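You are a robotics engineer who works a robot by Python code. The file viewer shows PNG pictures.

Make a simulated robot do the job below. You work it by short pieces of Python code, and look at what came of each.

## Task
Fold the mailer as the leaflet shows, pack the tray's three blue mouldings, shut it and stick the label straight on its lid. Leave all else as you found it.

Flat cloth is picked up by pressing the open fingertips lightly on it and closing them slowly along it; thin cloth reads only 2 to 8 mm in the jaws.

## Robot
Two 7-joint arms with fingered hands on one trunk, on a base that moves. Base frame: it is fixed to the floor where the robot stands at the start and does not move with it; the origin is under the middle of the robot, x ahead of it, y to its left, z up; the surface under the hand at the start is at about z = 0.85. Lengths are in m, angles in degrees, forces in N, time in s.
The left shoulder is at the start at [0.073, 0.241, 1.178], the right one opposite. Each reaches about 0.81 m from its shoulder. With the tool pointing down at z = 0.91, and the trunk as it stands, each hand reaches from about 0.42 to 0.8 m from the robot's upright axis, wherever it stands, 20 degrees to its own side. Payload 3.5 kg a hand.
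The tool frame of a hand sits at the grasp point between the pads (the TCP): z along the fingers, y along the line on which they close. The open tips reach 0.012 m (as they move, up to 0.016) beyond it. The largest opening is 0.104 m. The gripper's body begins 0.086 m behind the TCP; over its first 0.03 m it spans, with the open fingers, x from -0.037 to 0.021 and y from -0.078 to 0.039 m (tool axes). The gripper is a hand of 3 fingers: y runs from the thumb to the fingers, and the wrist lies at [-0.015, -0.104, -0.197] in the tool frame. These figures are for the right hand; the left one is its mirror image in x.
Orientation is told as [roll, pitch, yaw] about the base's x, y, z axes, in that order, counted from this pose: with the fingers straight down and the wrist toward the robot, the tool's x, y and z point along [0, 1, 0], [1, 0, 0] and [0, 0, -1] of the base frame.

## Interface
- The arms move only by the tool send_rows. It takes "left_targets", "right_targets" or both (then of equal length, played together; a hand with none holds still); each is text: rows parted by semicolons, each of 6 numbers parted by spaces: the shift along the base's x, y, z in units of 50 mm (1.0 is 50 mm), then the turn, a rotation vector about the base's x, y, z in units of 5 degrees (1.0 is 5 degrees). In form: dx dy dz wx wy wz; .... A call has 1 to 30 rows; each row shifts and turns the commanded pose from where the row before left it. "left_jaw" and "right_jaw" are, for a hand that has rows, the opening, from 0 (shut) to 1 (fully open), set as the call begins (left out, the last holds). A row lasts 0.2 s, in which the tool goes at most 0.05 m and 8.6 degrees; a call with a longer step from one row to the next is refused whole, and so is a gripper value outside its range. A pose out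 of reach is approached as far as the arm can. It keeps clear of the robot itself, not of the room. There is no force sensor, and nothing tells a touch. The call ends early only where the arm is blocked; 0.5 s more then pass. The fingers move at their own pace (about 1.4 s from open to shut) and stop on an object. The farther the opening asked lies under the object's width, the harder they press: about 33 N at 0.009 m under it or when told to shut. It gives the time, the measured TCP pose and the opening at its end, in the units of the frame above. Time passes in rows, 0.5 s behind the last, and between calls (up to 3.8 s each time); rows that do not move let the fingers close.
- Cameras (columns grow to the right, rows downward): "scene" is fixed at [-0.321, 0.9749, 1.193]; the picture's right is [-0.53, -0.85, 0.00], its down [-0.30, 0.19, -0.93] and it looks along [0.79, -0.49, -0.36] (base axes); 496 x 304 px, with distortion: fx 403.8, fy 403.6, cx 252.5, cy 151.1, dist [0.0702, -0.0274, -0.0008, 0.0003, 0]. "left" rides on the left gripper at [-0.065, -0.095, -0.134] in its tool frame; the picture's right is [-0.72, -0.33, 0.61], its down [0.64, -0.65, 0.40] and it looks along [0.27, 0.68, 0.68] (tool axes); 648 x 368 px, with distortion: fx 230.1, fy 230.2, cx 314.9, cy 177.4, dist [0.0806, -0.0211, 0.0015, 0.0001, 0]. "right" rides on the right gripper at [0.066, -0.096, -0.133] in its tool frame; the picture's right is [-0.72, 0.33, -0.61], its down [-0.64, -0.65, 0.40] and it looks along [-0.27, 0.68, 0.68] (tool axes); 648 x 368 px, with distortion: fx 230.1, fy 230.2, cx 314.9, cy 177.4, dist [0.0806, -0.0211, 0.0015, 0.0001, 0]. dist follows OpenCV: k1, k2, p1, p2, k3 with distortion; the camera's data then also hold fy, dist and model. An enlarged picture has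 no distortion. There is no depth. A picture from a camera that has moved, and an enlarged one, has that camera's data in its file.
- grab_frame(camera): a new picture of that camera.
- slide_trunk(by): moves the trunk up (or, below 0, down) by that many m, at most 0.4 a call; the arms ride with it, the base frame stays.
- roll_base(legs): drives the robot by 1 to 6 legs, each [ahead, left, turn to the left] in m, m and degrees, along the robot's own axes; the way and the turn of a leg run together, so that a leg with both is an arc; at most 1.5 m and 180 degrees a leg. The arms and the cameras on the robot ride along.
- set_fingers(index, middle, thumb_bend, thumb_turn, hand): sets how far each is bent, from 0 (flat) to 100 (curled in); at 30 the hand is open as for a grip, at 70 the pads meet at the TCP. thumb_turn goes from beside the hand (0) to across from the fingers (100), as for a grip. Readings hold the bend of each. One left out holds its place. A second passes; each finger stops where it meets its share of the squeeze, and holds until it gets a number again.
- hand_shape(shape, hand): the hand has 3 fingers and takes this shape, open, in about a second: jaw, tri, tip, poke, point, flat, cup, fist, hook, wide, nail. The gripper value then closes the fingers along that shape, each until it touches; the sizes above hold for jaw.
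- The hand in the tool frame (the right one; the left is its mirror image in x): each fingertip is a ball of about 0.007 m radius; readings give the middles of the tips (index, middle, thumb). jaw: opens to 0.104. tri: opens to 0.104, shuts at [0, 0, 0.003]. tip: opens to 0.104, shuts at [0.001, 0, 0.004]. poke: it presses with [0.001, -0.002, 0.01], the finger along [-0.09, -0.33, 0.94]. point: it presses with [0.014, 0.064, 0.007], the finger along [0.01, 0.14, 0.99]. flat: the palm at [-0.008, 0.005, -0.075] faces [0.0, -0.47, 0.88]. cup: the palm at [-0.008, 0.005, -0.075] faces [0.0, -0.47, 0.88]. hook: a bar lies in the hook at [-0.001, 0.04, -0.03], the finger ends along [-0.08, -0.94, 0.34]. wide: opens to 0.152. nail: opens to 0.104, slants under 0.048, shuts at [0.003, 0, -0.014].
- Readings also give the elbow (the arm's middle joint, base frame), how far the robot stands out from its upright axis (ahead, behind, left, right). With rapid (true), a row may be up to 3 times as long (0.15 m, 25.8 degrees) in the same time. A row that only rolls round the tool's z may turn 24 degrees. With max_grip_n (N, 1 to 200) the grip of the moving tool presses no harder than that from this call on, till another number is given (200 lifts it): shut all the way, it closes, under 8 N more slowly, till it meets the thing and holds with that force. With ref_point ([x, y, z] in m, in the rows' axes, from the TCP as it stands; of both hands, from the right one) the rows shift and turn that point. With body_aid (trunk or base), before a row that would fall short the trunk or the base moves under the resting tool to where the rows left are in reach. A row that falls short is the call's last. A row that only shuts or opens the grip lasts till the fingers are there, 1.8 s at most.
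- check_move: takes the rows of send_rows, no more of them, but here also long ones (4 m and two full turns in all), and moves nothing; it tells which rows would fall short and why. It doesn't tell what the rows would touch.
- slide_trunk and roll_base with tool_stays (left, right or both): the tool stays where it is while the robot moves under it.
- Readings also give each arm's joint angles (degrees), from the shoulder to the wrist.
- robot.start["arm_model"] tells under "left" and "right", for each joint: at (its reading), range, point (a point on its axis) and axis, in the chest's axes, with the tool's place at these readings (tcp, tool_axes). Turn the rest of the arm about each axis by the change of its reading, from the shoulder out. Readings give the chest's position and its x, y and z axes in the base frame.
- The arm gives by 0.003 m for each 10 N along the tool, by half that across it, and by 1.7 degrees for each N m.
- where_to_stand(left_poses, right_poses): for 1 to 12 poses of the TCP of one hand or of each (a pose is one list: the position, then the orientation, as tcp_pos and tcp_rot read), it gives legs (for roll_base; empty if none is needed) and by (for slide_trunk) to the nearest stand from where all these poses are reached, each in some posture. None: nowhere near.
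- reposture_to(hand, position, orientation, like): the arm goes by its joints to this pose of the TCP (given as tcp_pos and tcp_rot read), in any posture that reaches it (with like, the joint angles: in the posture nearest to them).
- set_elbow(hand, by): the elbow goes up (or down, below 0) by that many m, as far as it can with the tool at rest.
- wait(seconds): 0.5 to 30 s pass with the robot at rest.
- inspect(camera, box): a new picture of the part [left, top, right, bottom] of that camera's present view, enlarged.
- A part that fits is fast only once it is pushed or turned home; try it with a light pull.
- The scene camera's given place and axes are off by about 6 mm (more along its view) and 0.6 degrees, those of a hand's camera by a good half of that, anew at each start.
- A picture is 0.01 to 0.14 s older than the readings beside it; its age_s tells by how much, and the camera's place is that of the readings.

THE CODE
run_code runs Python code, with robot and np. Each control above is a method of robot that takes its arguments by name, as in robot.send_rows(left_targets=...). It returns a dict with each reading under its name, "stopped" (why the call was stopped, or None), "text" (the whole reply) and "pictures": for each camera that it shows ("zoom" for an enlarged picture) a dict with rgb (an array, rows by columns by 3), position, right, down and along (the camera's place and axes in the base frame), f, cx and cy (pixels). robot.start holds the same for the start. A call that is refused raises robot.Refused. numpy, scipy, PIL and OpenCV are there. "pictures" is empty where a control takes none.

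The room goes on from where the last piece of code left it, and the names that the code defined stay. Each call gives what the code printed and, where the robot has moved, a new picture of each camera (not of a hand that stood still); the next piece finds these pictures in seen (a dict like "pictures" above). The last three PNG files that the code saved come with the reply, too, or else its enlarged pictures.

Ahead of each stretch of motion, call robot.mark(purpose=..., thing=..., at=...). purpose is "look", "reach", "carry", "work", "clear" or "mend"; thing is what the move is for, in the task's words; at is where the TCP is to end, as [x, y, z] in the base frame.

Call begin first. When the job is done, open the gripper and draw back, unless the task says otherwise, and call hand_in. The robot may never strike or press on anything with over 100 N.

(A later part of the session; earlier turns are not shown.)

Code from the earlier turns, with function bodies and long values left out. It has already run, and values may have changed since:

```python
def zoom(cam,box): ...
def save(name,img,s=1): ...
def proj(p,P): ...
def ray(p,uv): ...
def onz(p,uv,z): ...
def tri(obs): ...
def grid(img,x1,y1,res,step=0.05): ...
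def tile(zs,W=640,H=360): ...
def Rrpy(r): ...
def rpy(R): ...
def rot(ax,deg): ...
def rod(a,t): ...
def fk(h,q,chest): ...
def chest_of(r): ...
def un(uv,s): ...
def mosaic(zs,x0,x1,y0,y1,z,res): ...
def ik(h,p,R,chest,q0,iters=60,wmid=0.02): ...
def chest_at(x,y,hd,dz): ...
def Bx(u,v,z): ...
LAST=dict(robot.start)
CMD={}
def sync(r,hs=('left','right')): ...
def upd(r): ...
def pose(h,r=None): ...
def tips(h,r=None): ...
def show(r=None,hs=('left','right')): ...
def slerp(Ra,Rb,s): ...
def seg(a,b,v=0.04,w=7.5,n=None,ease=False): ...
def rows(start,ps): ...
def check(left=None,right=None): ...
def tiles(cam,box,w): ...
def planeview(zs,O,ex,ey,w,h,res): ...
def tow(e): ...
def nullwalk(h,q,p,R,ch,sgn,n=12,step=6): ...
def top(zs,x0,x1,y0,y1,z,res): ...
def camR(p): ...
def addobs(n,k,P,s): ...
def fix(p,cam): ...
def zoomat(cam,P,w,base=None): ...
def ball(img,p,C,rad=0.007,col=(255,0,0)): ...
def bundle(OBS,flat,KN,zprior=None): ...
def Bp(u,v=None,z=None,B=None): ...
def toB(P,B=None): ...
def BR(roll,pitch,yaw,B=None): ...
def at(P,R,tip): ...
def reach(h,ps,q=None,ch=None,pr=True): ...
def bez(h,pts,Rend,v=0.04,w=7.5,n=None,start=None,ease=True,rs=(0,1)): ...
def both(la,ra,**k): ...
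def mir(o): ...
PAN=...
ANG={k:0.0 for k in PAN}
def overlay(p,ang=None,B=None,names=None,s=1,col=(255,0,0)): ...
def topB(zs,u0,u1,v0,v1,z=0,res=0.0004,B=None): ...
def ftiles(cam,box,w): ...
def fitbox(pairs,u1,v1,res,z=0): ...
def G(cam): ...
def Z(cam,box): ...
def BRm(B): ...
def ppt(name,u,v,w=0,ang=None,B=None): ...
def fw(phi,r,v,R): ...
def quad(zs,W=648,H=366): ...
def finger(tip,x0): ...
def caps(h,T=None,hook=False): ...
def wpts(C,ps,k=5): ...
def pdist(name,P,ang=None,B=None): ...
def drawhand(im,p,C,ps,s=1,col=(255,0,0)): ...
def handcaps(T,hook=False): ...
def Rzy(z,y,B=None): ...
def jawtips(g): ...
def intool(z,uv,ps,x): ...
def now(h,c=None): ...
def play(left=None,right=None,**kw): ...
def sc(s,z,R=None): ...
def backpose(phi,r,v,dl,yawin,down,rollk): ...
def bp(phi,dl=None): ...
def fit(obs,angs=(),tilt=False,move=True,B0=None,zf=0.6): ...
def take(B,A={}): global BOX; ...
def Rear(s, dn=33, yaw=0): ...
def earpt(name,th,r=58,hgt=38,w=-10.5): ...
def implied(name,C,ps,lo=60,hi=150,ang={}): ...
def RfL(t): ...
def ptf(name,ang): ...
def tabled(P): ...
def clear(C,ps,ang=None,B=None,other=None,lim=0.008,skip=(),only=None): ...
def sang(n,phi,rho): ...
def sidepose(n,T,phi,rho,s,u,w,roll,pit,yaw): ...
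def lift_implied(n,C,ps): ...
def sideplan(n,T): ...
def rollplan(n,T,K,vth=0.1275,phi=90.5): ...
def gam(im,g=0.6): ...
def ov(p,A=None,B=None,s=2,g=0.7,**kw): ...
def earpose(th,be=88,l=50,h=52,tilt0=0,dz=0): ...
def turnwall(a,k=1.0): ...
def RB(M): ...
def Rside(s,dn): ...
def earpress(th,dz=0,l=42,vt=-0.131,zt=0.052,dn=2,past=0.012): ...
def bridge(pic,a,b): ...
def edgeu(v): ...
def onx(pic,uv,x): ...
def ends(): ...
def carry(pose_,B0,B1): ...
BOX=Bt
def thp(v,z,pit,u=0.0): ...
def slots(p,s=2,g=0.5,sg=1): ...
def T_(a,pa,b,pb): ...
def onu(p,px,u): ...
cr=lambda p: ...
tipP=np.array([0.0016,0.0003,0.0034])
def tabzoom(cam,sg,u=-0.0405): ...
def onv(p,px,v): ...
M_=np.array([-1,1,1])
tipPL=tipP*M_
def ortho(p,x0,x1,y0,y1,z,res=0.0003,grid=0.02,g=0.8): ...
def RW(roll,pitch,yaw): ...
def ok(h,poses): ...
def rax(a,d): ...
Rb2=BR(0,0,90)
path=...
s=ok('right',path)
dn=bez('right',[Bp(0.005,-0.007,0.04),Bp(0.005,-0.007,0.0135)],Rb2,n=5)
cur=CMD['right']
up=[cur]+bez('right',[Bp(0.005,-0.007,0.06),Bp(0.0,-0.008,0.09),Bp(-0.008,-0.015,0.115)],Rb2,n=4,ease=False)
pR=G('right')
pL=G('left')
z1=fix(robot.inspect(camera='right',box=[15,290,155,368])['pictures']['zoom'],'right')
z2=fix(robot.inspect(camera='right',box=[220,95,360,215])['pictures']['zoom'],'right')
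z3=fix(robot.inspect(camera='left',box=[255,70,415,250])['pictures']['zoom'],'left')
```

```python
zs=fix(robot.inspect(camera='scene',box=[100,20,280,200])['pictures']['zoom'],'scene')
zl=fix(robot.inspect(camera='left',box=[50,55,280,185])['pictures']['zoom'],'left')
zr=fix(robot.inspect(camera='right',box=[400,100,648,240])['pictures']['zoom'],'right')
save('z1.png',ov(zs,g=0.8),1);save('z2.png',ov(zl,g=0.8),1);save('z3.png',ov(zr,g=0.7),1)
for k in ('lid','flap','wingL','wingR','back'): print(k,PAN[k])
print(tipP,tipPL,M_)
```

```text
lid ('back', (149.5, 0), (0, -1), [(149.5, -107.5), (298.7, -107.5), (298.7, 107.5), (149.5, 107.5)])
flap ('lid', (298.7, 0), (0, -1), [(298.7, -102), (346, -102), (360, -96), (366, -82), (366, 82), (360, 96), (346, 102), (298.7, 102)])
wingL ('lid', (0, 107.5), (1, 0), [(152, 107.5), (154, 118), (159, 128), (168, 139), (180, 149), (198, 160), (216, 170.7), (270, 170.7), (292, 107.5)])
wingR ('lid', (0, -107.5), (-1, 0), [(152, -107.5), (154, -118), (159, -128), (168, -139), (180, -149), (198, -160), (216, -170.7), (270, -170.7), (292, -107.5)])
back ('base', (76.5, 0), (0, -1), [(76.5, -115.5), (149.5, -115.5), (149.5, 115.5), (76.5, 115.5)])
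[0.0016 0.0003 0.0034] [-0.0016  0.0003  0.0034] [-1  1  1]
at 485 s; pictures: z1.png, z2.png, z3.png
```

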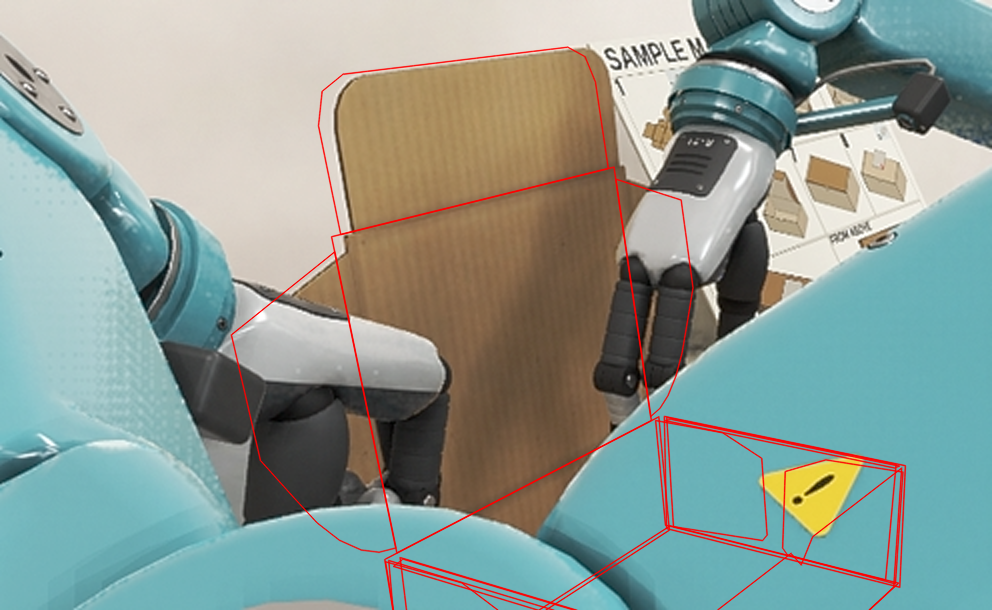

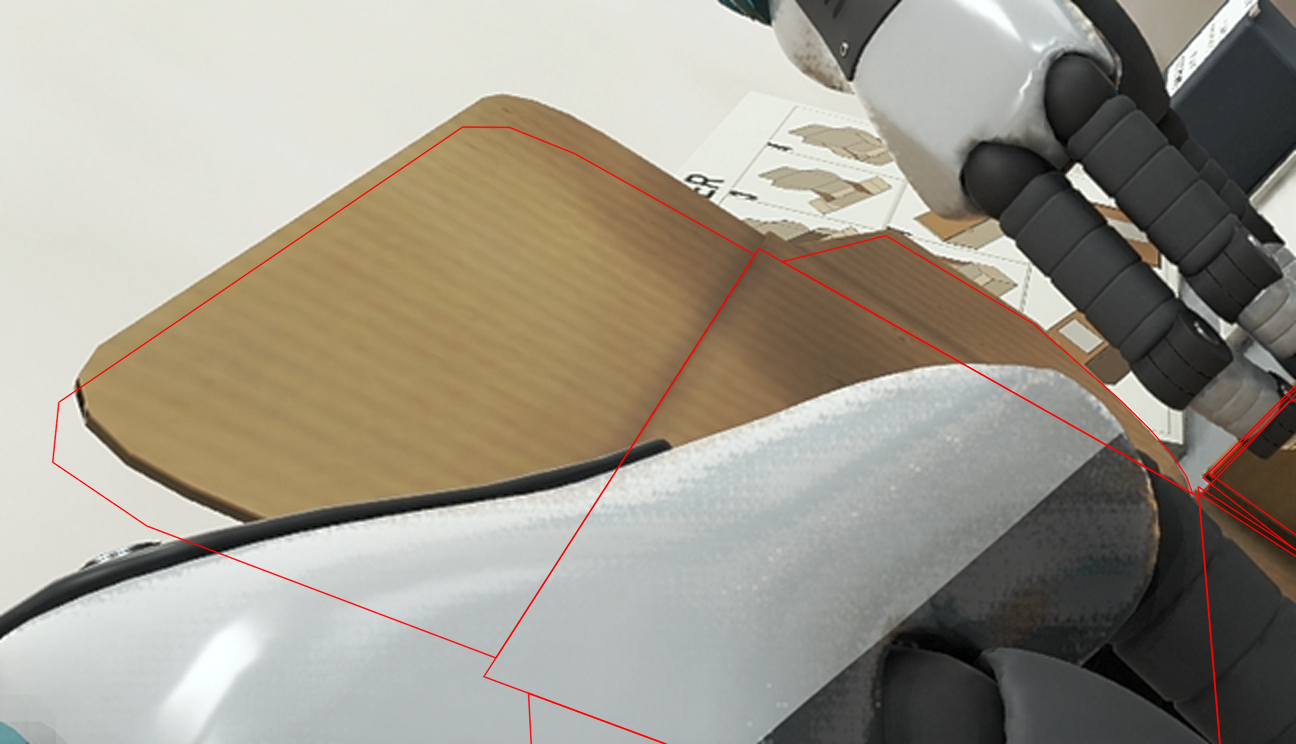

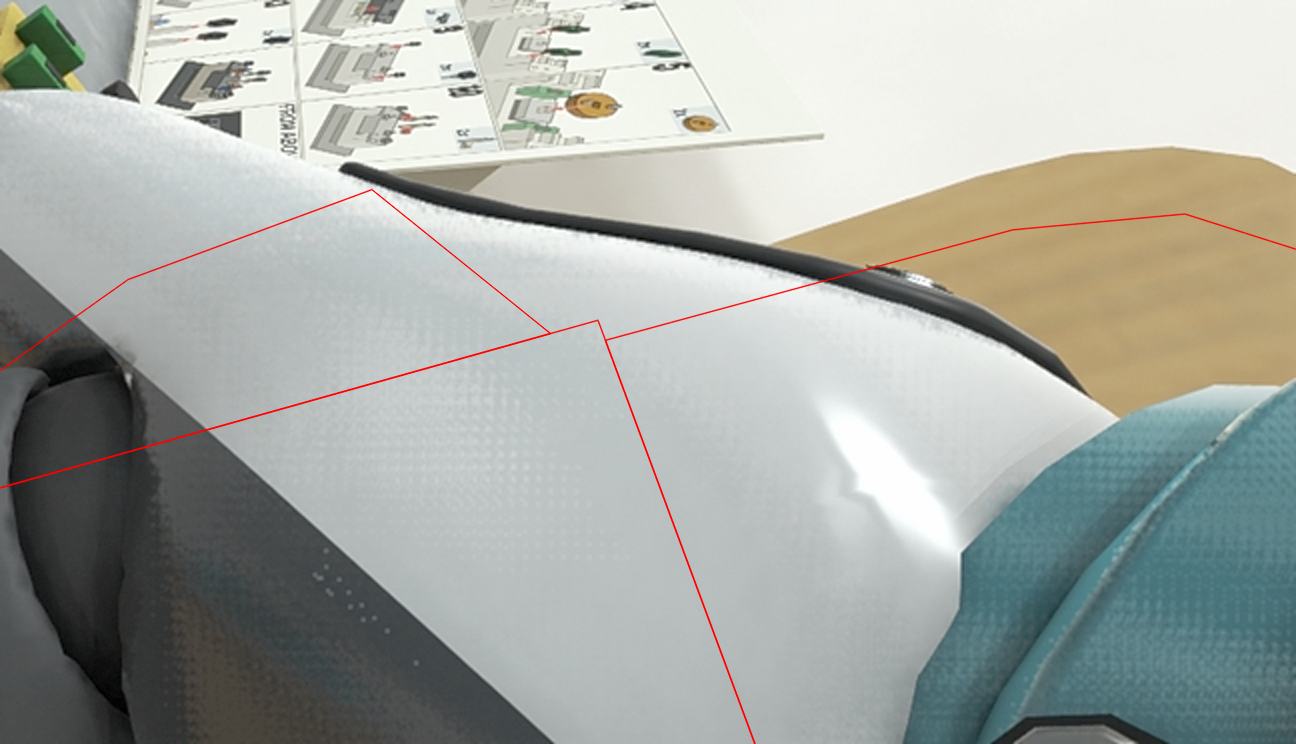

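```python
obs=[(zs,un((345,237),2),'lid',(0.2987,0.1075,0)),(zs,un((623,165),2),'lid',(0.2987,-0.1075,0)),
     (zl,un((768,233),2),'lid',(0.2987,-0.1075,0)),(zl,un((888,230),2),'wingR',(0.270,-0.1707,0)),
     (zl,un((99,346),2),'flap',(0.366,0.082,0)),(zl,un((484,99),2),'flap',(0.366,-0.082,0)),
     (zs,un((362,74),2),'flap',(0.366,0.082,0)),
     (z3,un((604,50),2),'front',(-0.150,-0.1155,0)),(z3,un((803,303),2),'front',(-0.150,0.1155,0)),
     (z2,un((556,90),2),'front',(-0.150,0.1155,0)),(z1,un((325,548),2),'front',(-0.150,-0.1155,0))]
print(PAN['front'])
res=fit(obs,angs=('lid','flap','wingR'))
print(res)
```

```text
('base', (-76.5, 0), (0, 1), [(-76.5, -115.5), (-148.5, -115.5), (-148.5, -11), (-138, 0), (-148.5, 11), (-148.5, 115.5), (-76.5, 115.5)])
res [ 24.9  71.3  20.8  15.7  37.3   6.9  54.1  42.8  42.5 111.4 289.5]
C [0.1395 0.8651 1.0876] th 68.3 pi 0.0 ro 0.0 {'lid': -62.4, 'flap': 0.0, 'wingR': 15.3}
({'C': array([0.1395, 0.8651, 1.0876]), 'th': np.float64(68.27837809863397), 'pi': np.float64(0.004044476908335315), 'ro': np.float64(0.00024740690872280407)}, {'lid': -62.40603233058539, 'flap': 0.00975307640074731, 'wingR': 15.257941238594766})
at 485 s; pictures: none, as the robot has not moved
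```

```python
obs=[(p,px,n,(a[0]*1000 if abs(a[0])!=0.150 else -148.5,a[1]*1000,0)) for p,px,n,a in obs]
res=fit(obs,angs=('lid','flap','wingR'))
print(ppt('lid',298.7,0), toB(ppt('lid',298.7,0)))
```

```text
res [0.9 0.6 0.4 0.1 1.7 1.5 0.7 1.7 1.9 2.8 1.2]
C [0.232  0.6541 0.8528] th 26.7 pi 0.0 ro 0.0 {'lid': -1.2, 'flap': 1.4, 'wingR': -2.4}
[0.3235 0.7019 1.072 ] [ 0.1034 -0.      0.219 ]
at 485 s; pictures: none, as the robot has not moved
```

```python
take(*res); BOX['C'][2]=0.853; BOX.pop('pi',None); BOX.pop('ro',None)
print(BOX,ANG)
eu=Bp(1,0,0)-Bp(0,0,0); ev=Bp(0,1,0)-Bp(0,0,0); ez=np.array([0,0,1.])
for n,a in [('lid',(149.5,0)),('lid',(298.7,0)),('flap',(366,0)),('wingR',(250,-170.7)),('wingL',(250,170.7))]:
    print(n,a,np.round(toB(ppt(n,*a))*1000,1), np.round(toB(ppt(n,*a,w=-3))*1000,1))
A=dict(ANG,lid=95,flap=90,wingL=90,wingR=90)
for n,a in [('lid',(149.5,0)),('lid',(298.7,0)),('flap',(366,0)),('wingR',(250,-170.7)),('wingL',(250,170.7))]:
    print(n,a,np.round(toB(ppt(n,*a,ang=A))*1000,1), np.round(toB(ppt(n,*a,w=-3,ang=A))*1000,1))
print(jawtips(0.003), jawtips(0.03))
show(LAST)
```

```text
{'C': array([0.232 , 0.6541, 0.853 ]), 'th': 26.71280819366677} {'base': 0.0, 'front': 89, 'back': 85, 'lid': -1.2210513064733834, 'flap': 1.433309615175263, 'feL': 90, 'beL': 90, 'outL': 90.5, 'brL': 80, 'inL': 100, 'wingL': 0.0, 'feR': 90, 'beR': 90, 'outR': 90.5, 'brR': 80, 'inR': 100, 'wingR': -2.3842188811508485}
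lid (149.5, 0) [81.4 -0.  71.4] [84.4  0.  71.1]
lid (298.7, 0) [ 97.5  -0.  219.7] [100.5  -0.  219.4]
flap (366, 0) [103.2  -0.  286.7] [106.1   0.  286.5]
wingR (250, -170.7) [  94.9 -170.7  171. ] [  97.9 -170.6  170.7]
wingL (250, 170.7) [ 92.3 170.7 171.3] [ 95.2 170.7 171. ]
lid (149.5, 0) [82.9 -0.  69.7] [82.9 -0.  72.7]
lid (298.7, 0) [-66.3   0.   69.7] [-66.3   0.   72.7]
flap (366, 0) [-64.8  -0.    3.9] [-67.8  -0.    3.9]
wingR (250, -170.7) [ -17.6 -106.     8. ] [ -17.6 -109.     8. ]
wingL (250, 170.7) [-17.6 106.    8. ] [-17.6 109.    8. ]
[[ 0.006   0.0095  0.0036]
 [-0.011   0.0099  0.0044]
 [ 0.     -0.0095  0.003 ]] [[ 0.006   0.023   0.0036]
 [-0.011   0.0234  0.0044]
 [ 0.     -0.023   0.003 ]]
t 485.2 stopped None
left [0.1262 0.834  0.9693] [ -0.3  -9.4 -61.6] err mm [ 0.4  1.8 -1.7] deg [ 0.4  0.5 -0. ] gap 0.0 poke [71.0, 93.0, 100.0, 100.0]
   q [39.0, 58.6, -24.1, 101.4, 105.3, -80.8, -57.5] tips [[-0.0028, -0.0018, 0.0028], [0.0089, -0.0033, -0.0474], [-0.0058, -0.0037, -0.0412]]
right [0.2314 0.6393 0.9718] [ -0.2   0.3 116.6] err mm [0.9 0.7 3.8] deg [-0.2 -0.3  0. ] gap 0.0404 jaw [56.0, 55.0, 54.0, 100.0]
   q [69.7, 10.3, -59.1, 85.2, 78.4, -79.0, -31.8] tips [[0.0051, 0.0265, 0.0032], [-0.011, 0.0257, 0.0032], [-0.0005, -0.0268, 0.0023]]
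at 485 s; pictures: none, as the robot has not moved
```

```python
def pfr(name,A,B=None):
    o=ppt(name,0,0,0,A,B); e1=ppt(name,1000,0,0,A,B)-o; e2=ppt(name,0,1000,0,A,B)-o; n=ppt(name,0,0,1000,A,B)-o
    return e1,e2,n
def mkR(y,z):
    y=y/np.linalg.norm(y); z=z-y*(y@z); z/=np.linalg.norm(z); return np.column_stack([np.cross(y,z),y,z])
PIN=np.array([-0.001,0,0.0035])   # pinch point in the right tool frame
def flap_pose(phi,lead,b=49,v0=-72,inc=45,lid=None,back_off=0,pre=0):
    A=dict(ANG,flap=phi)
    if lid is not None: A['lid']=lid
    P=ppt('flap',298.7+b,v0,-1.5,A)-pre*pfr('lid',A)[0]
    e1,e2,n=pfr('flap',dict(A,flap=phi+lead))
    R=mkR(n,-e1*np.cos(np.radians(inc))+e2*np.sin(np.radians(inc)))
    return (P-R@PIN-back_off*R[:,2],R)
def wing_pose(h,w,lead,lid,s=100,b=45,inc=42,back_off=0,pre=0,back=None,rl=0):
    sg=1 if h=='left' else -1; nm='wingL' if h=='left' else 'wingR'
    A=dict(ANG,lid=lid); A[nm]=w
    if back is not None: A['back']=back
    P=ppt(nm,149.5+s,sg*(107.5+b),-1.5,A)-pre*pfr('lid',A)[0]
    A2=dict(A); A2[nm]=w+lead
    e1,e2,n=pfr(nm,A2)
    R=mkR(n,-sg*e2*np.cos(np.radians(inc))-e1*np.sin(np.radians(inc)))
    pin=PIN*(M_ if h=='left' else 1)
    return (P-R@pin-back_off*R[:,2],R)
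def desc(p): 
    return '%s wrist %s'%(np.round(toB(p[0])*1000),np.round(toB(p[0]+p[1]@np.array([0,-0.104,-0.197]))*1000))
def chk(h,poses):
    kw={h+'_targets':rows(CMD[h],poses)}
    return robot.check_move(**kw)['text']
fl=[flap_pose(1.4,20,back_off=0.04),flap_pose(1.4,20)]+[flap_pose(p,20-15*p/110) for p in (20,40,60,80,100,110)]+[flap_pose(70,0),flap_pose(70,0,back_off=0.04)]
wg=[wing_pose('right',0,25,ANG['lid'],back_off=0.04),wing_pose('right',0,25,ANG['lid'])]+[wing_pose('right',w,25-20*w/95,ANG['lid']) for w in (30,60,95)]+[wing_pose('right',92,3,l) for l in (20,40,55)]
for p in fl+wg: print(desc(p))
mid=[(Bp(0.0,-0.08,0.22),slerp(CMD['right'][1],fl[0][1],0.5))]
print(chk('right',mid+fl+wg))
wl=[wing_pose('left',0,25,ANG['lid'],back_off=0.04),wing_pose('left',0,25,ANG['lid'])]+[wing_pose('left',w,25-20*w/95,ANG['lid']) for w in (30,60,95)]+[wing_pose('left',92,3,l) for l in (20,40,55)]
print(chk('left',wl))
```

```text
[  95. -103.  297.] wrist [ 159. -243.  459.]
[103. -75. 270.] wrist [ 167. -214.  432.]
[ 86. -75. 269.] wrist [ 104. -214.  442.]
[ 70. -75. 261.] wrist [  36. -214.  432.]
[ 58. -75. 249.] wrist [ -26. -214.  401.]
[ 50. -75. 233.] wrist [ -75. -214.  354.]
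[ 48. -75. 216.] wrist [-107. -214.  294.]
[ 50. -75. 207.] wrist [-116. -214.  261.]
[ 53. -75. 242.] wrist [ -26. -214.  397.]
[  28. -103.  254.] wrist [ -51. -243.  409.]
[  83. -182.  200.] wrist [ 129. -359.  328.]
[  92. -155.  172.] wrist [ 139. -332.  300.]
[  69. -149.  175.] wrist [  42. -323.  310.]
[  52. -131.  177.] wrist [ -41. -274.  320.]
[  46. -103.  177.] wrist [-101. -180.  326.]
[  10. -106.  157.] wrist [-174. -196.  244.]
[ -15. -106.  127.] wrist [-217. -196.  146.]
[ -26. -106.  100.] wrist [-227. -196.   66.]
right hand would fall short: row 2, 3 (row 2: joint 6 at its end (1 is at the shoulder); short by 0.018 m and 7.0 degrees; another posture of the arm reaches the last pose; with body_aid the robot looks for a place from which the rows are in reach)
right fingertips at the last pose, as now bent (base frame): [[0.251, 0.575, 0.952], [0.249, 0.573, 0.968], [0.27, 0.525, 0.954]]
every row is in reach
left fingertips at the last pose, as now bent (base frame): [[0.162, 0.741, 0.948], [0.118, 0.717, 0.953], [0.125, 0.721, 0.939]]
at 485 s; pictures: scene
```

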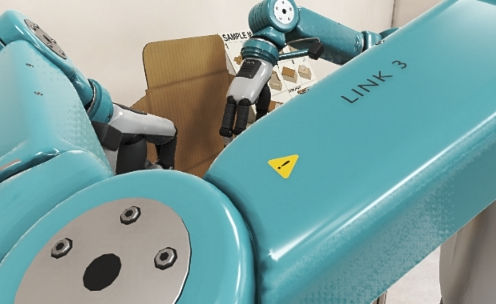

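```python
CJ3=caps('right',jawtips(0.003)); CJ30=caps('right',jawtips(0.03)); CJ20=caps('right',jawtips(0.018))
LJ3=caps('left',jawtips(0.003)*M_); LJ20=caps('left',jawtips(0.018)*M_); LJ30=caps('left',jawtips(0.03)*M_)
for c in CJ3[:9]: print(c)
for lead,inc in [(30,45),(28,55),(25,60),(30,35),(35,45)]:
    fl=[flap_pose(1.4,lead,inc=inc,back_off=0.04),flap_pose(1.4,lead,inc=inc)]+[flap_pose(p,lead-(lead-5)*p/110,inc=inc) for p in (20,40,60,80,100,110)]
    mid=[(Bp(0.0,-0.08,0.22),slerp(CMD['right'][1],fl[0][1],0.5))]
    print(lead,inc,chk('right',mid+fl)[:130].replace('\n',' '))
    print('  open',clear(CJ30,fl[1],ANG,BOX,lim=0.006),'shut',clear(CJ3,fl[1],ANG,BOX,lim=0.003))
```

```text
('index1', array([ 0.011,  0.029, -0.076]), array([ 0.0085,  0.0364, -0.0306]), 0.0095)
('index2', array([ 0.0085,  0.0364, -0.0306]), array([ 0.0069,  0.0216, -0.0056]), 0.0092)
('index3', array([ 0.0069,  0.0216, -0.0056]), array([0.006 , 0.0095, 0.0036]), 0.0073)
('middle1', array([-0.014,  0.029, -0.076]), array([-0.0125,  0.0359, -0.0305]), 0.0095)
('middle2', array([-0.0125,  0.0359, -0.0305]), array([-0.0115,  0.0216, -0.0053]), 0.0092)
('middle3', array([-0.0115,  0.0216, -0.0053]), array([-0.011 ,  0.0099,  0.0044]), 0.0073)
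('thumb1', array([ 0.003, -0.034, -0.097]), array([ 0.0017, -0.0233, -0.0533]), 0.015)
('thumb2', array([ 0.0017, -0.0233, -0.0533]), array([ 0.0006, -0.0147, -0.0184]), 0.0105)
('thumb3', array([ 0.0006, -0.0147, -0.0184]), array([ 0.    , -0.0095,  0.003 ]), 0.0078)
30 45 every row is in reach right fingertips at the last pose, as now bent (base frame): [[0.325, 0.616, 1.041], [0.31, 0.622, 1.037], [
  open {'thumb2-flap': 5.6} shut {'index3-flap': -3.1, 'middle3-flap': 3.0, 'thumb2-flap': -4.8, 'thumb3-flap': -3.0}
28 55 right hand would fall short: row 2, 3 (row 2: joint 6, 7 at its end (1 is at the shoulder); short by 0.005 m and 2.0 degrees; anot
  open {} shut {'index3-flap': -3.2, 'thumb2-flap': -3.9, 'thumb3-flap': -1.3}
25 60 right hand would fall short: row 2, 3, 4, 5, 6, 7, 8, 9 (row 2: joint 6, 7 at its end (1 is at the shoulder); short by 0.012 m and
  open {} shut {'index3-flap': -2.8, 'thumb2-flap': -2.6, 'thumb3-flap': -0.4}
30 35 every row is in reach right fingertips at the last pose, as now bent (base frame): [[0.325, 0.615, 1.04], [0.31, 0.623, 1.037], [0
  open {'thumb2-flap': 5.2} shut {'index3-flap': -2.6, 'middle3-flap': 2.2, 'thumb2-flap': -4.8, 'thumb3-flap': -4.0}
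35 45 every row is in reach right fingertips at the last pose, as now bent (base frame): [[0.325, 0.616, 1.04], [0.31, 0.622, 1.036], [0
  open {'thumb2-flap': 4.6} shut {'index3-flap': -3.9, 'middle3-flap': 3.0, 'thumb2-flap': -5.6, 'thumb3-flap': -4.4}
at 485 s; pictures: scene
```

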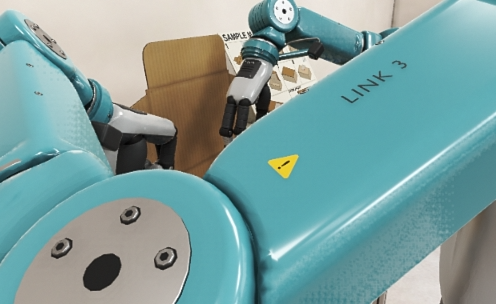

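```python
print(PAN['brL'])
for vv in (192,195,198,201):
    print(np.round(toB(ppt('brL',-20,vv,-3))*1000,1))
pre=flap_pose(1.4,30,back_off=0.045)
Rp=bez('right',[Bp(-0.005,-0.07,0.18),Bp(0.035,-0.16,0.33),pre[0]-0.03*pre[1][:,2],pre[0]],pre[1],n=14)
for p in Rp: print(desc(p),clear(CJ30,p,ANG,BOX,lim=0.015))
RL=BR(0,-10,-90)
hov=at(Bp(-0.02,0.1145,0.092),RL,tipPL)
Lp=bez('left',[Bp(-0.018,0.14,0.118),hov[0]+[0,0,0.015],hov[0]],RL,n=8)
Lp=[CMD['left']]*3+Lp; Lp+= [Lp[-1]]*(len(Rp)-len(Lp))
print(ok('left',Lp),ok('right',Rp))
```

```text
('outL', (0, 192), (1, 0), [(-74, 192), (-74, 198.5), (74, 198.5), (74, 192)])
[-20.  118.1  73.5]
[-20.  115.1  74. ]
[-20.  112.2  74.5]
[-20.  109.2  75. ]
[ -7. -23. 127.] wrist [  -8. -130.  323.] {}
[ -5. -37. 145.] wrist [  -6. -147.  339.] {}
[ -1. -54. 168.] wrist [  -2. -167.  360.] {}
[  6. -72. 195.] wrist [   5. -190.  384.] {}
[ 15. -90. 224.] wrist [  15. -212.  410.] {}
[  25. -105.  251.] wrist [  28. -232.  434.] {}
[  37. -117.  274.] wrist [  43. -247.  455.] {}
[  49. -124.  292.] wrist [  59. -258.  469.] {}
[  60. -126.  302.] wrist [  75. -263.  478.] {}
[  70. -125.  307.] wrist [  89. -263.  481.] {}
[  78. -121.  308.] wrist [ 102. -260.  480.] {}
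[  83. -116.  305.] wrist [ 112. -255.  477.] {}
[  87. -111.  302.] wrist [ 119. -250.  473.] {}
[  89. -107.  299.] wrist [ 124. -246.  469.] {}
every row is in reach every row is in reach
at 485 s; pictures: scene
```

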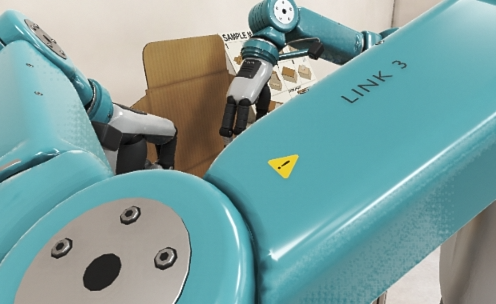

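```python
robot.mark(purpose='reach',thing="the lid's front flap (left hand to steady the mailer)",at=list(map(float,flap_pose(1.4,30)[0])))
play(left=Lp,right=Rp)
pR=G('right');pL=G('left')
save('r.png',ov(pR,g=0.7),1);save('l.png',ov(pL,g=0.7),1)
print(toB(tips('left')[0]))
```

```text
t 489.7 stopped None
left [0.1628 0.7489 0.9459] [ -0.2  -9.3 -63.2] err mm [-0.9  0.  -2.4] deg [0.5 0.5 0.1] gap 0.0 poke [71.0, 93.0, 100.0, 100.0]
   q [42.6, 47.6, -32.5, 105.5, 94.0, -76.6, -47.9] tips [[-0.0028, -0.0018, 0.0028], [0.0089, -0.0033, -0.0474], [-0.0058, -0.0037, -0.0412]]
right [0.3603 0.6004 1.1545] [ -45.4   25.3 -153.4] err mm [0.8 2.  2.7] deg [0.4 0.1 0.1] gap 0.0404 jaw [56.0, 55.0, 54.0, 100.0]
   q [100.4, 7.5, -60.7, 38.3, 110.8, -109.3, -166.7] tips [[0.0051, 0.0265, 0.0032], [-0.011, 0.0257, 0.0032], [-0.0005, -0.0268, 0.0023]]
[-0.022   0.1172  0.0899]
at 490 s; pictures: scene, right, left, r.png, l.png
```

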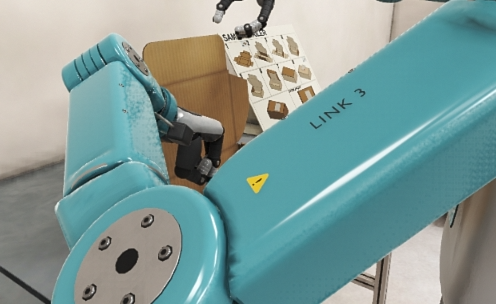

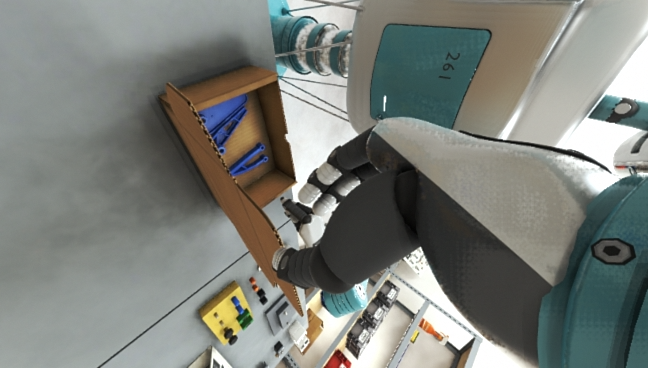

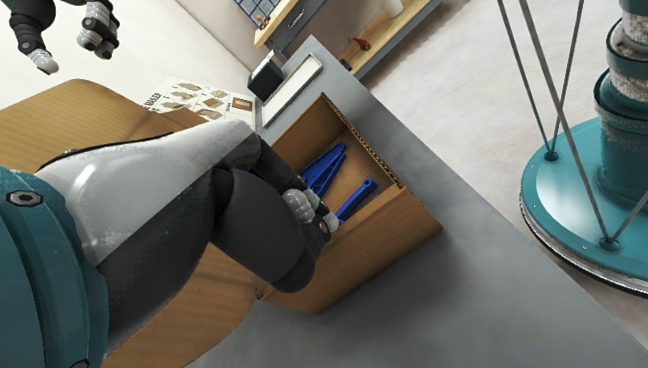

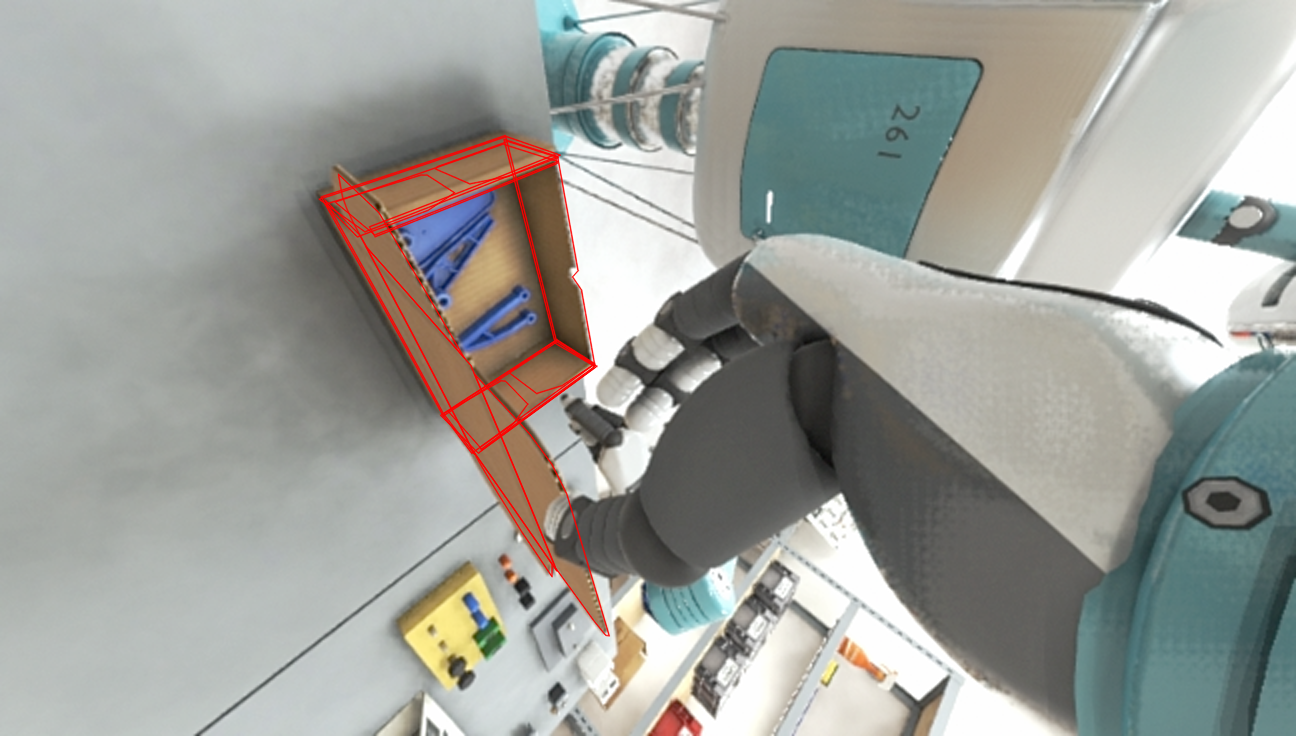

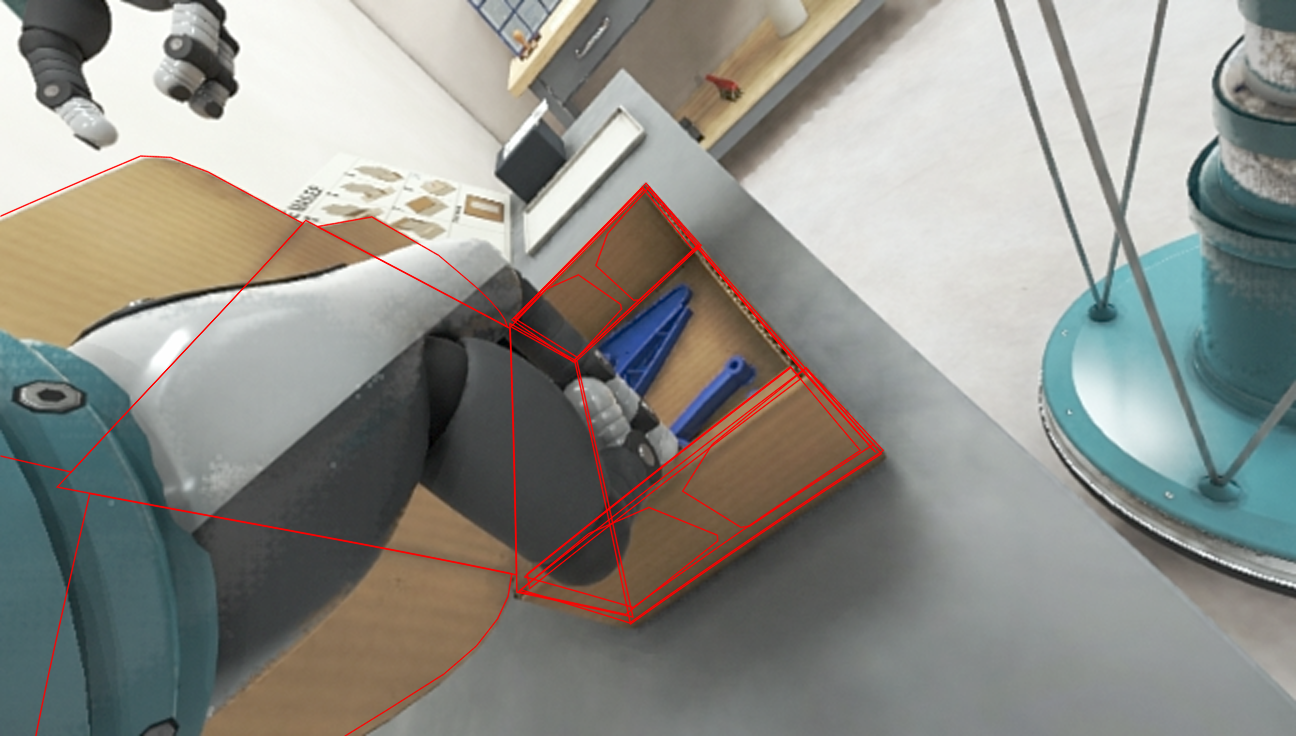

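```python
prs=at(Bp(-0.019,0.1105,0.0775),RL,tipPL)
Lp=[at(Bp(-0.019,0.111,0.088),RL,tipPL),at(Bp(-0.019,0.1105,0.083),RL,tipPL),at(Bp(-0.019,0.1105,0.080),RL,tipPL),prs]
off=np.array([-0.0005,-0.002,-0.0025])
g=flap_pose(1.4,30); g=(g[0]+off,g[1])
Rp=seg(CMD['right'],g,n=4)
play(left=Lp,right=Rp)
print(toB(tips('left')[0]))
pR=G('right');pL=G('left')
zl=fix(robot.inspect(camera='left',box=[20,20,180,130])['pictures']['zoom'],'left')
zb=fix(robot.inspect(camera='left',box=[290,175,410,255])['pictures']['zoom'],'left')
save('z.png',np.hstack([gam(zl['rgb'],0.8),gam(zb['rgb'],0.7)]),1)
```

```text
t 491.8 stopped None
left [0.1658 0.7463 0.936 ] [ -0.1  -9.4 -63.2] err mm [-0.6  0.6  2.2] deg [0.5 0.4 0.1] gap 0.0 poke [72.0, 93.0, 100.0, 100.0]
   q [41.6, 46.8, -33.2, 104.8, 93.0, -75.5, -48.9] tips [[-0.002, -0.0014, 0.0019], [0.0089, -0.0033, -0.0474], [-0.0064, -0.0026, -0.041]]
right [0.3591 0.6326 1.1235] [ -45.4   25.3 -153.5] err mm [2.3 1.7 3. ] deg [ 0.4  0.1 -0. ] gap 0.0404 jaw [56.0, 55.0, 54.0, 100.0]
   q [99.7, 0.1, -61.8, 27.5, 107.6, -106.9, -172.7] tips [[0.0051, 0.0265, 0.0032], [-0.011, 0.0257, 0.0032], [-0.0005, -0.0268, 0.0023]]
[-0.0197  0.1132  0.0809]
at 492 s; pictures: scene, right, left, z.png
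```

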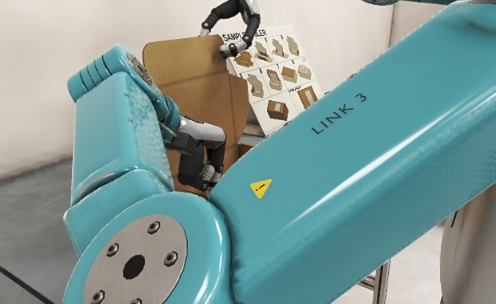

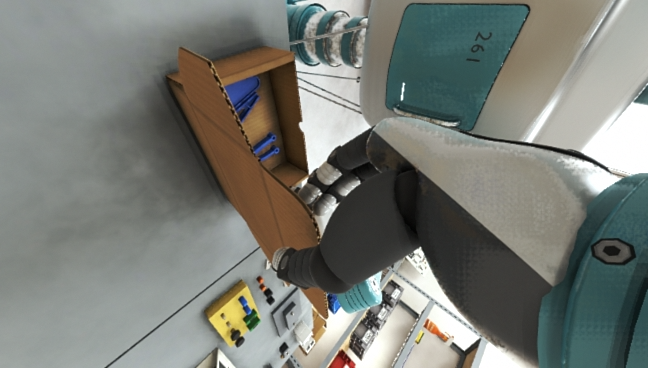

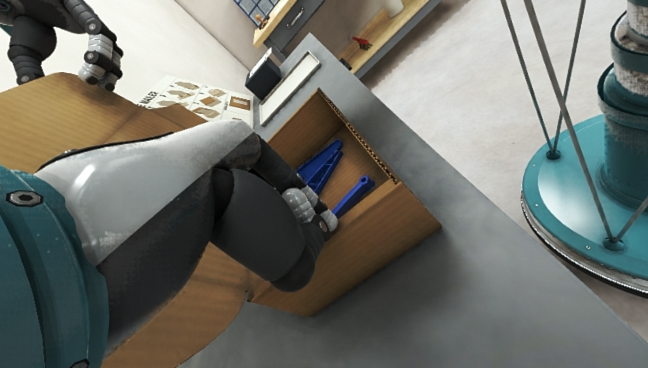

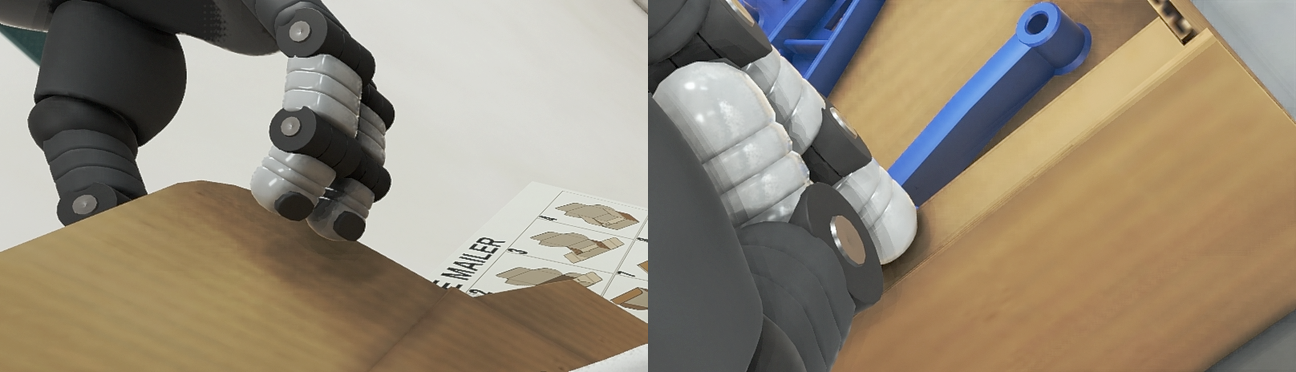

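```python
robot.mark(purpose='work',thing="the lid's front flap (fold)",at=list(map(float,flap_pose(110,5,lid=10)[0])))
play(right=[CMD['right']],right_jaw=0,max_grip_n=28)
L0=ANG['lid']
def fp(p,pre=0.0015):
    q=flap_pose(p,30-25*min(p,110)/110,lid=L0+11*min(1,max(0,(p-10))/80),pre=pre*min(1,p/10))
    return (q[0]+off,q[1])
st1=[fp(p) for p in (5,10,16,23,30,37,45)]
st2=[fp(p) for p in (53,61,69,77,85,93,100,106,110)]
for p in st1+st2: print(desc(p))
print(ok('right',st1+st2))
play(right=st1)
pL=G('left');pS=G('scene');pR=G('right')
A=dict(ANG,flap=45,lid=L0+11*35/80)
save('l.png',ov(pL,A=A,g=0.7),1);save('s.png',ov(pS,A=A,g=0.8),1)
```

```text
t 494.0 stopped None
right [0.3577 0.6333 1.1233] [ -45.5   24.9 -153.4] err mm [0.9 2.4 2.8] deg [0.3 0.5 0.1] gap 0.0 jaw [68.0, 73.0, 67.0, 100.0]
   q [99.9, -0.4, -61.8, 26.7, 107.7, -107.3, -172.9] tips [[0.0055, 0.0056, 0.0055], [-0.0107, 0.0, -0.0002], [0.0014, -0.0104, 0.0028]]
[ 98. -77. 267.] wrist [ 125. -216.  439.]
[ 93. -77. 266.] wrist [ 109. -216.  439.]
[ 85. -77. 265.] wrist [  85. -216.  439.]
[ 76. -77. 264.] wrist [  56. -216.  436.]
[ 67. -77. 261.] wrist [  28. -216.  431.]
[ 59. -77. 258.] wrist [   1. -216.  422.]
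[ 50. -77. 253.] wrist [ -28. -216.  408.]
[ 42. -77. 247.] wrist [ -55. -216.  391.]
[ 35. -77. 240.] wrist [ -80. -216.  371.]
[ 29. -77. 233.] wrist [-102. -216.  348.]
[ 24. -77. 225.] wrist [-120. -216.  323.]
[ 20. -77. 217.] wrist [-135. -216.  295.]
[ 19. -77. 209.] wrist [-144. -216.  269.]
[ 20. -77. 203.] wrist [-148. -216.  247.]
[ 22. -77. 198.] wrist [-149. -216.  228.]
[ 23. -77. 194.] wrist [-149. -216.  216.]
every row is in reach
t 495.9 stopped None
right [0.3089 0.6121 1.1103] [ -46.3   63.3 -153.9] err mm [-2.1  4.2  4.6] deg [0.5 0.3 0.5] gap 0.0 jaw [69.0, 73.0, 67.0, 100.0]
   q [85.7, 30.5, -63.9, 103.1, 87.4, -73.7, -152.5] tips [[0.0058, 0.0039, 0.0052], [-0.0107, 0.0, -0.0002], [0.0011, -0.01, 0.0025]]
at 496 s; pictures: scene, right, l.png, s.png
```

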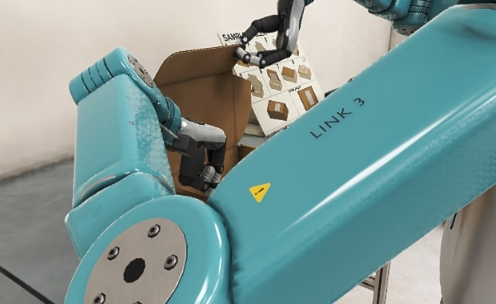

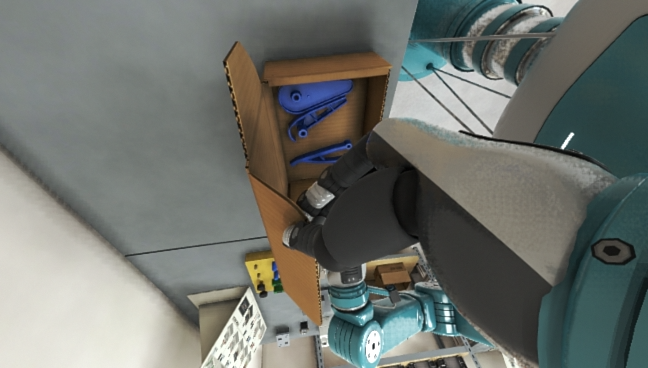

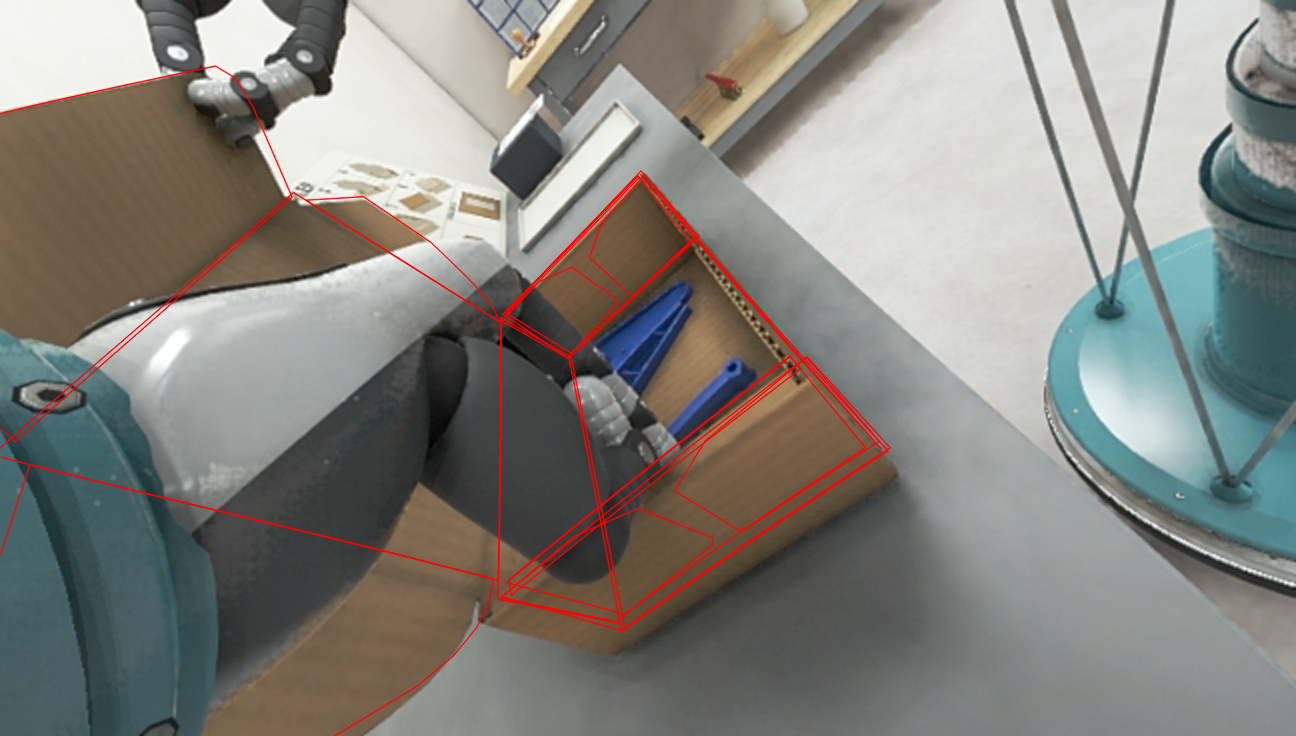

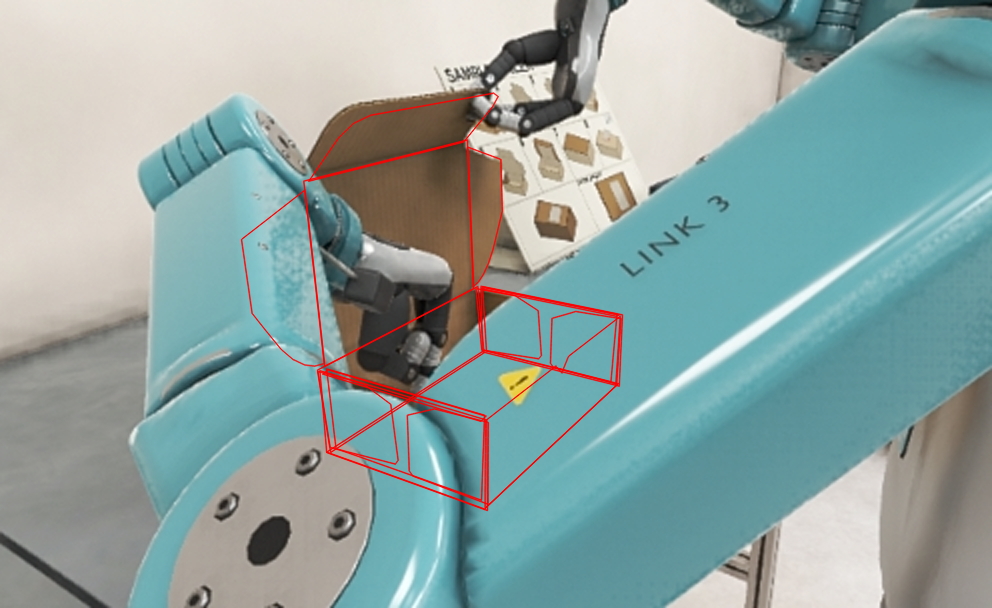

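```python
show(LAST,('left',))
print(toB(tips('left')[0]))
zb=fix(robot.inspect(camera='left',box=[290,170,460,290])['pictures']['zoom'],'left')
zr=fix(robot.inspect(camera='right',box=[215,30,405,200])['pictures']['zoom'],'right')
save('z1.png',ov(zb,A=A,g=0.6),1);save('z2.png',ov(zr,A=A,g=0.6),1)
```

```text
t 495.9 stopped None
left [0.1666 0.7452 0.932 ] [ -0.2  -9.5 -63.1] err mm [ 0.2 -0.5 -1.8] deg [0.4 0.4 0.2] gap 0.0 poke [73.0, 93.0, 100.0, 100.0]
   q [41.7, 46.6, -33.3, 104.9, 92.8, -75.3, -48.7] tips [[-0.003, -0.0062, 0.0007], [0.0089, -0.0033, -0.0474], [-0.0064, -0.0026, -0.041]]
[-0.0205  0.1168  0.0773]
at 496 s; pictures: z1.png, z2.png
```

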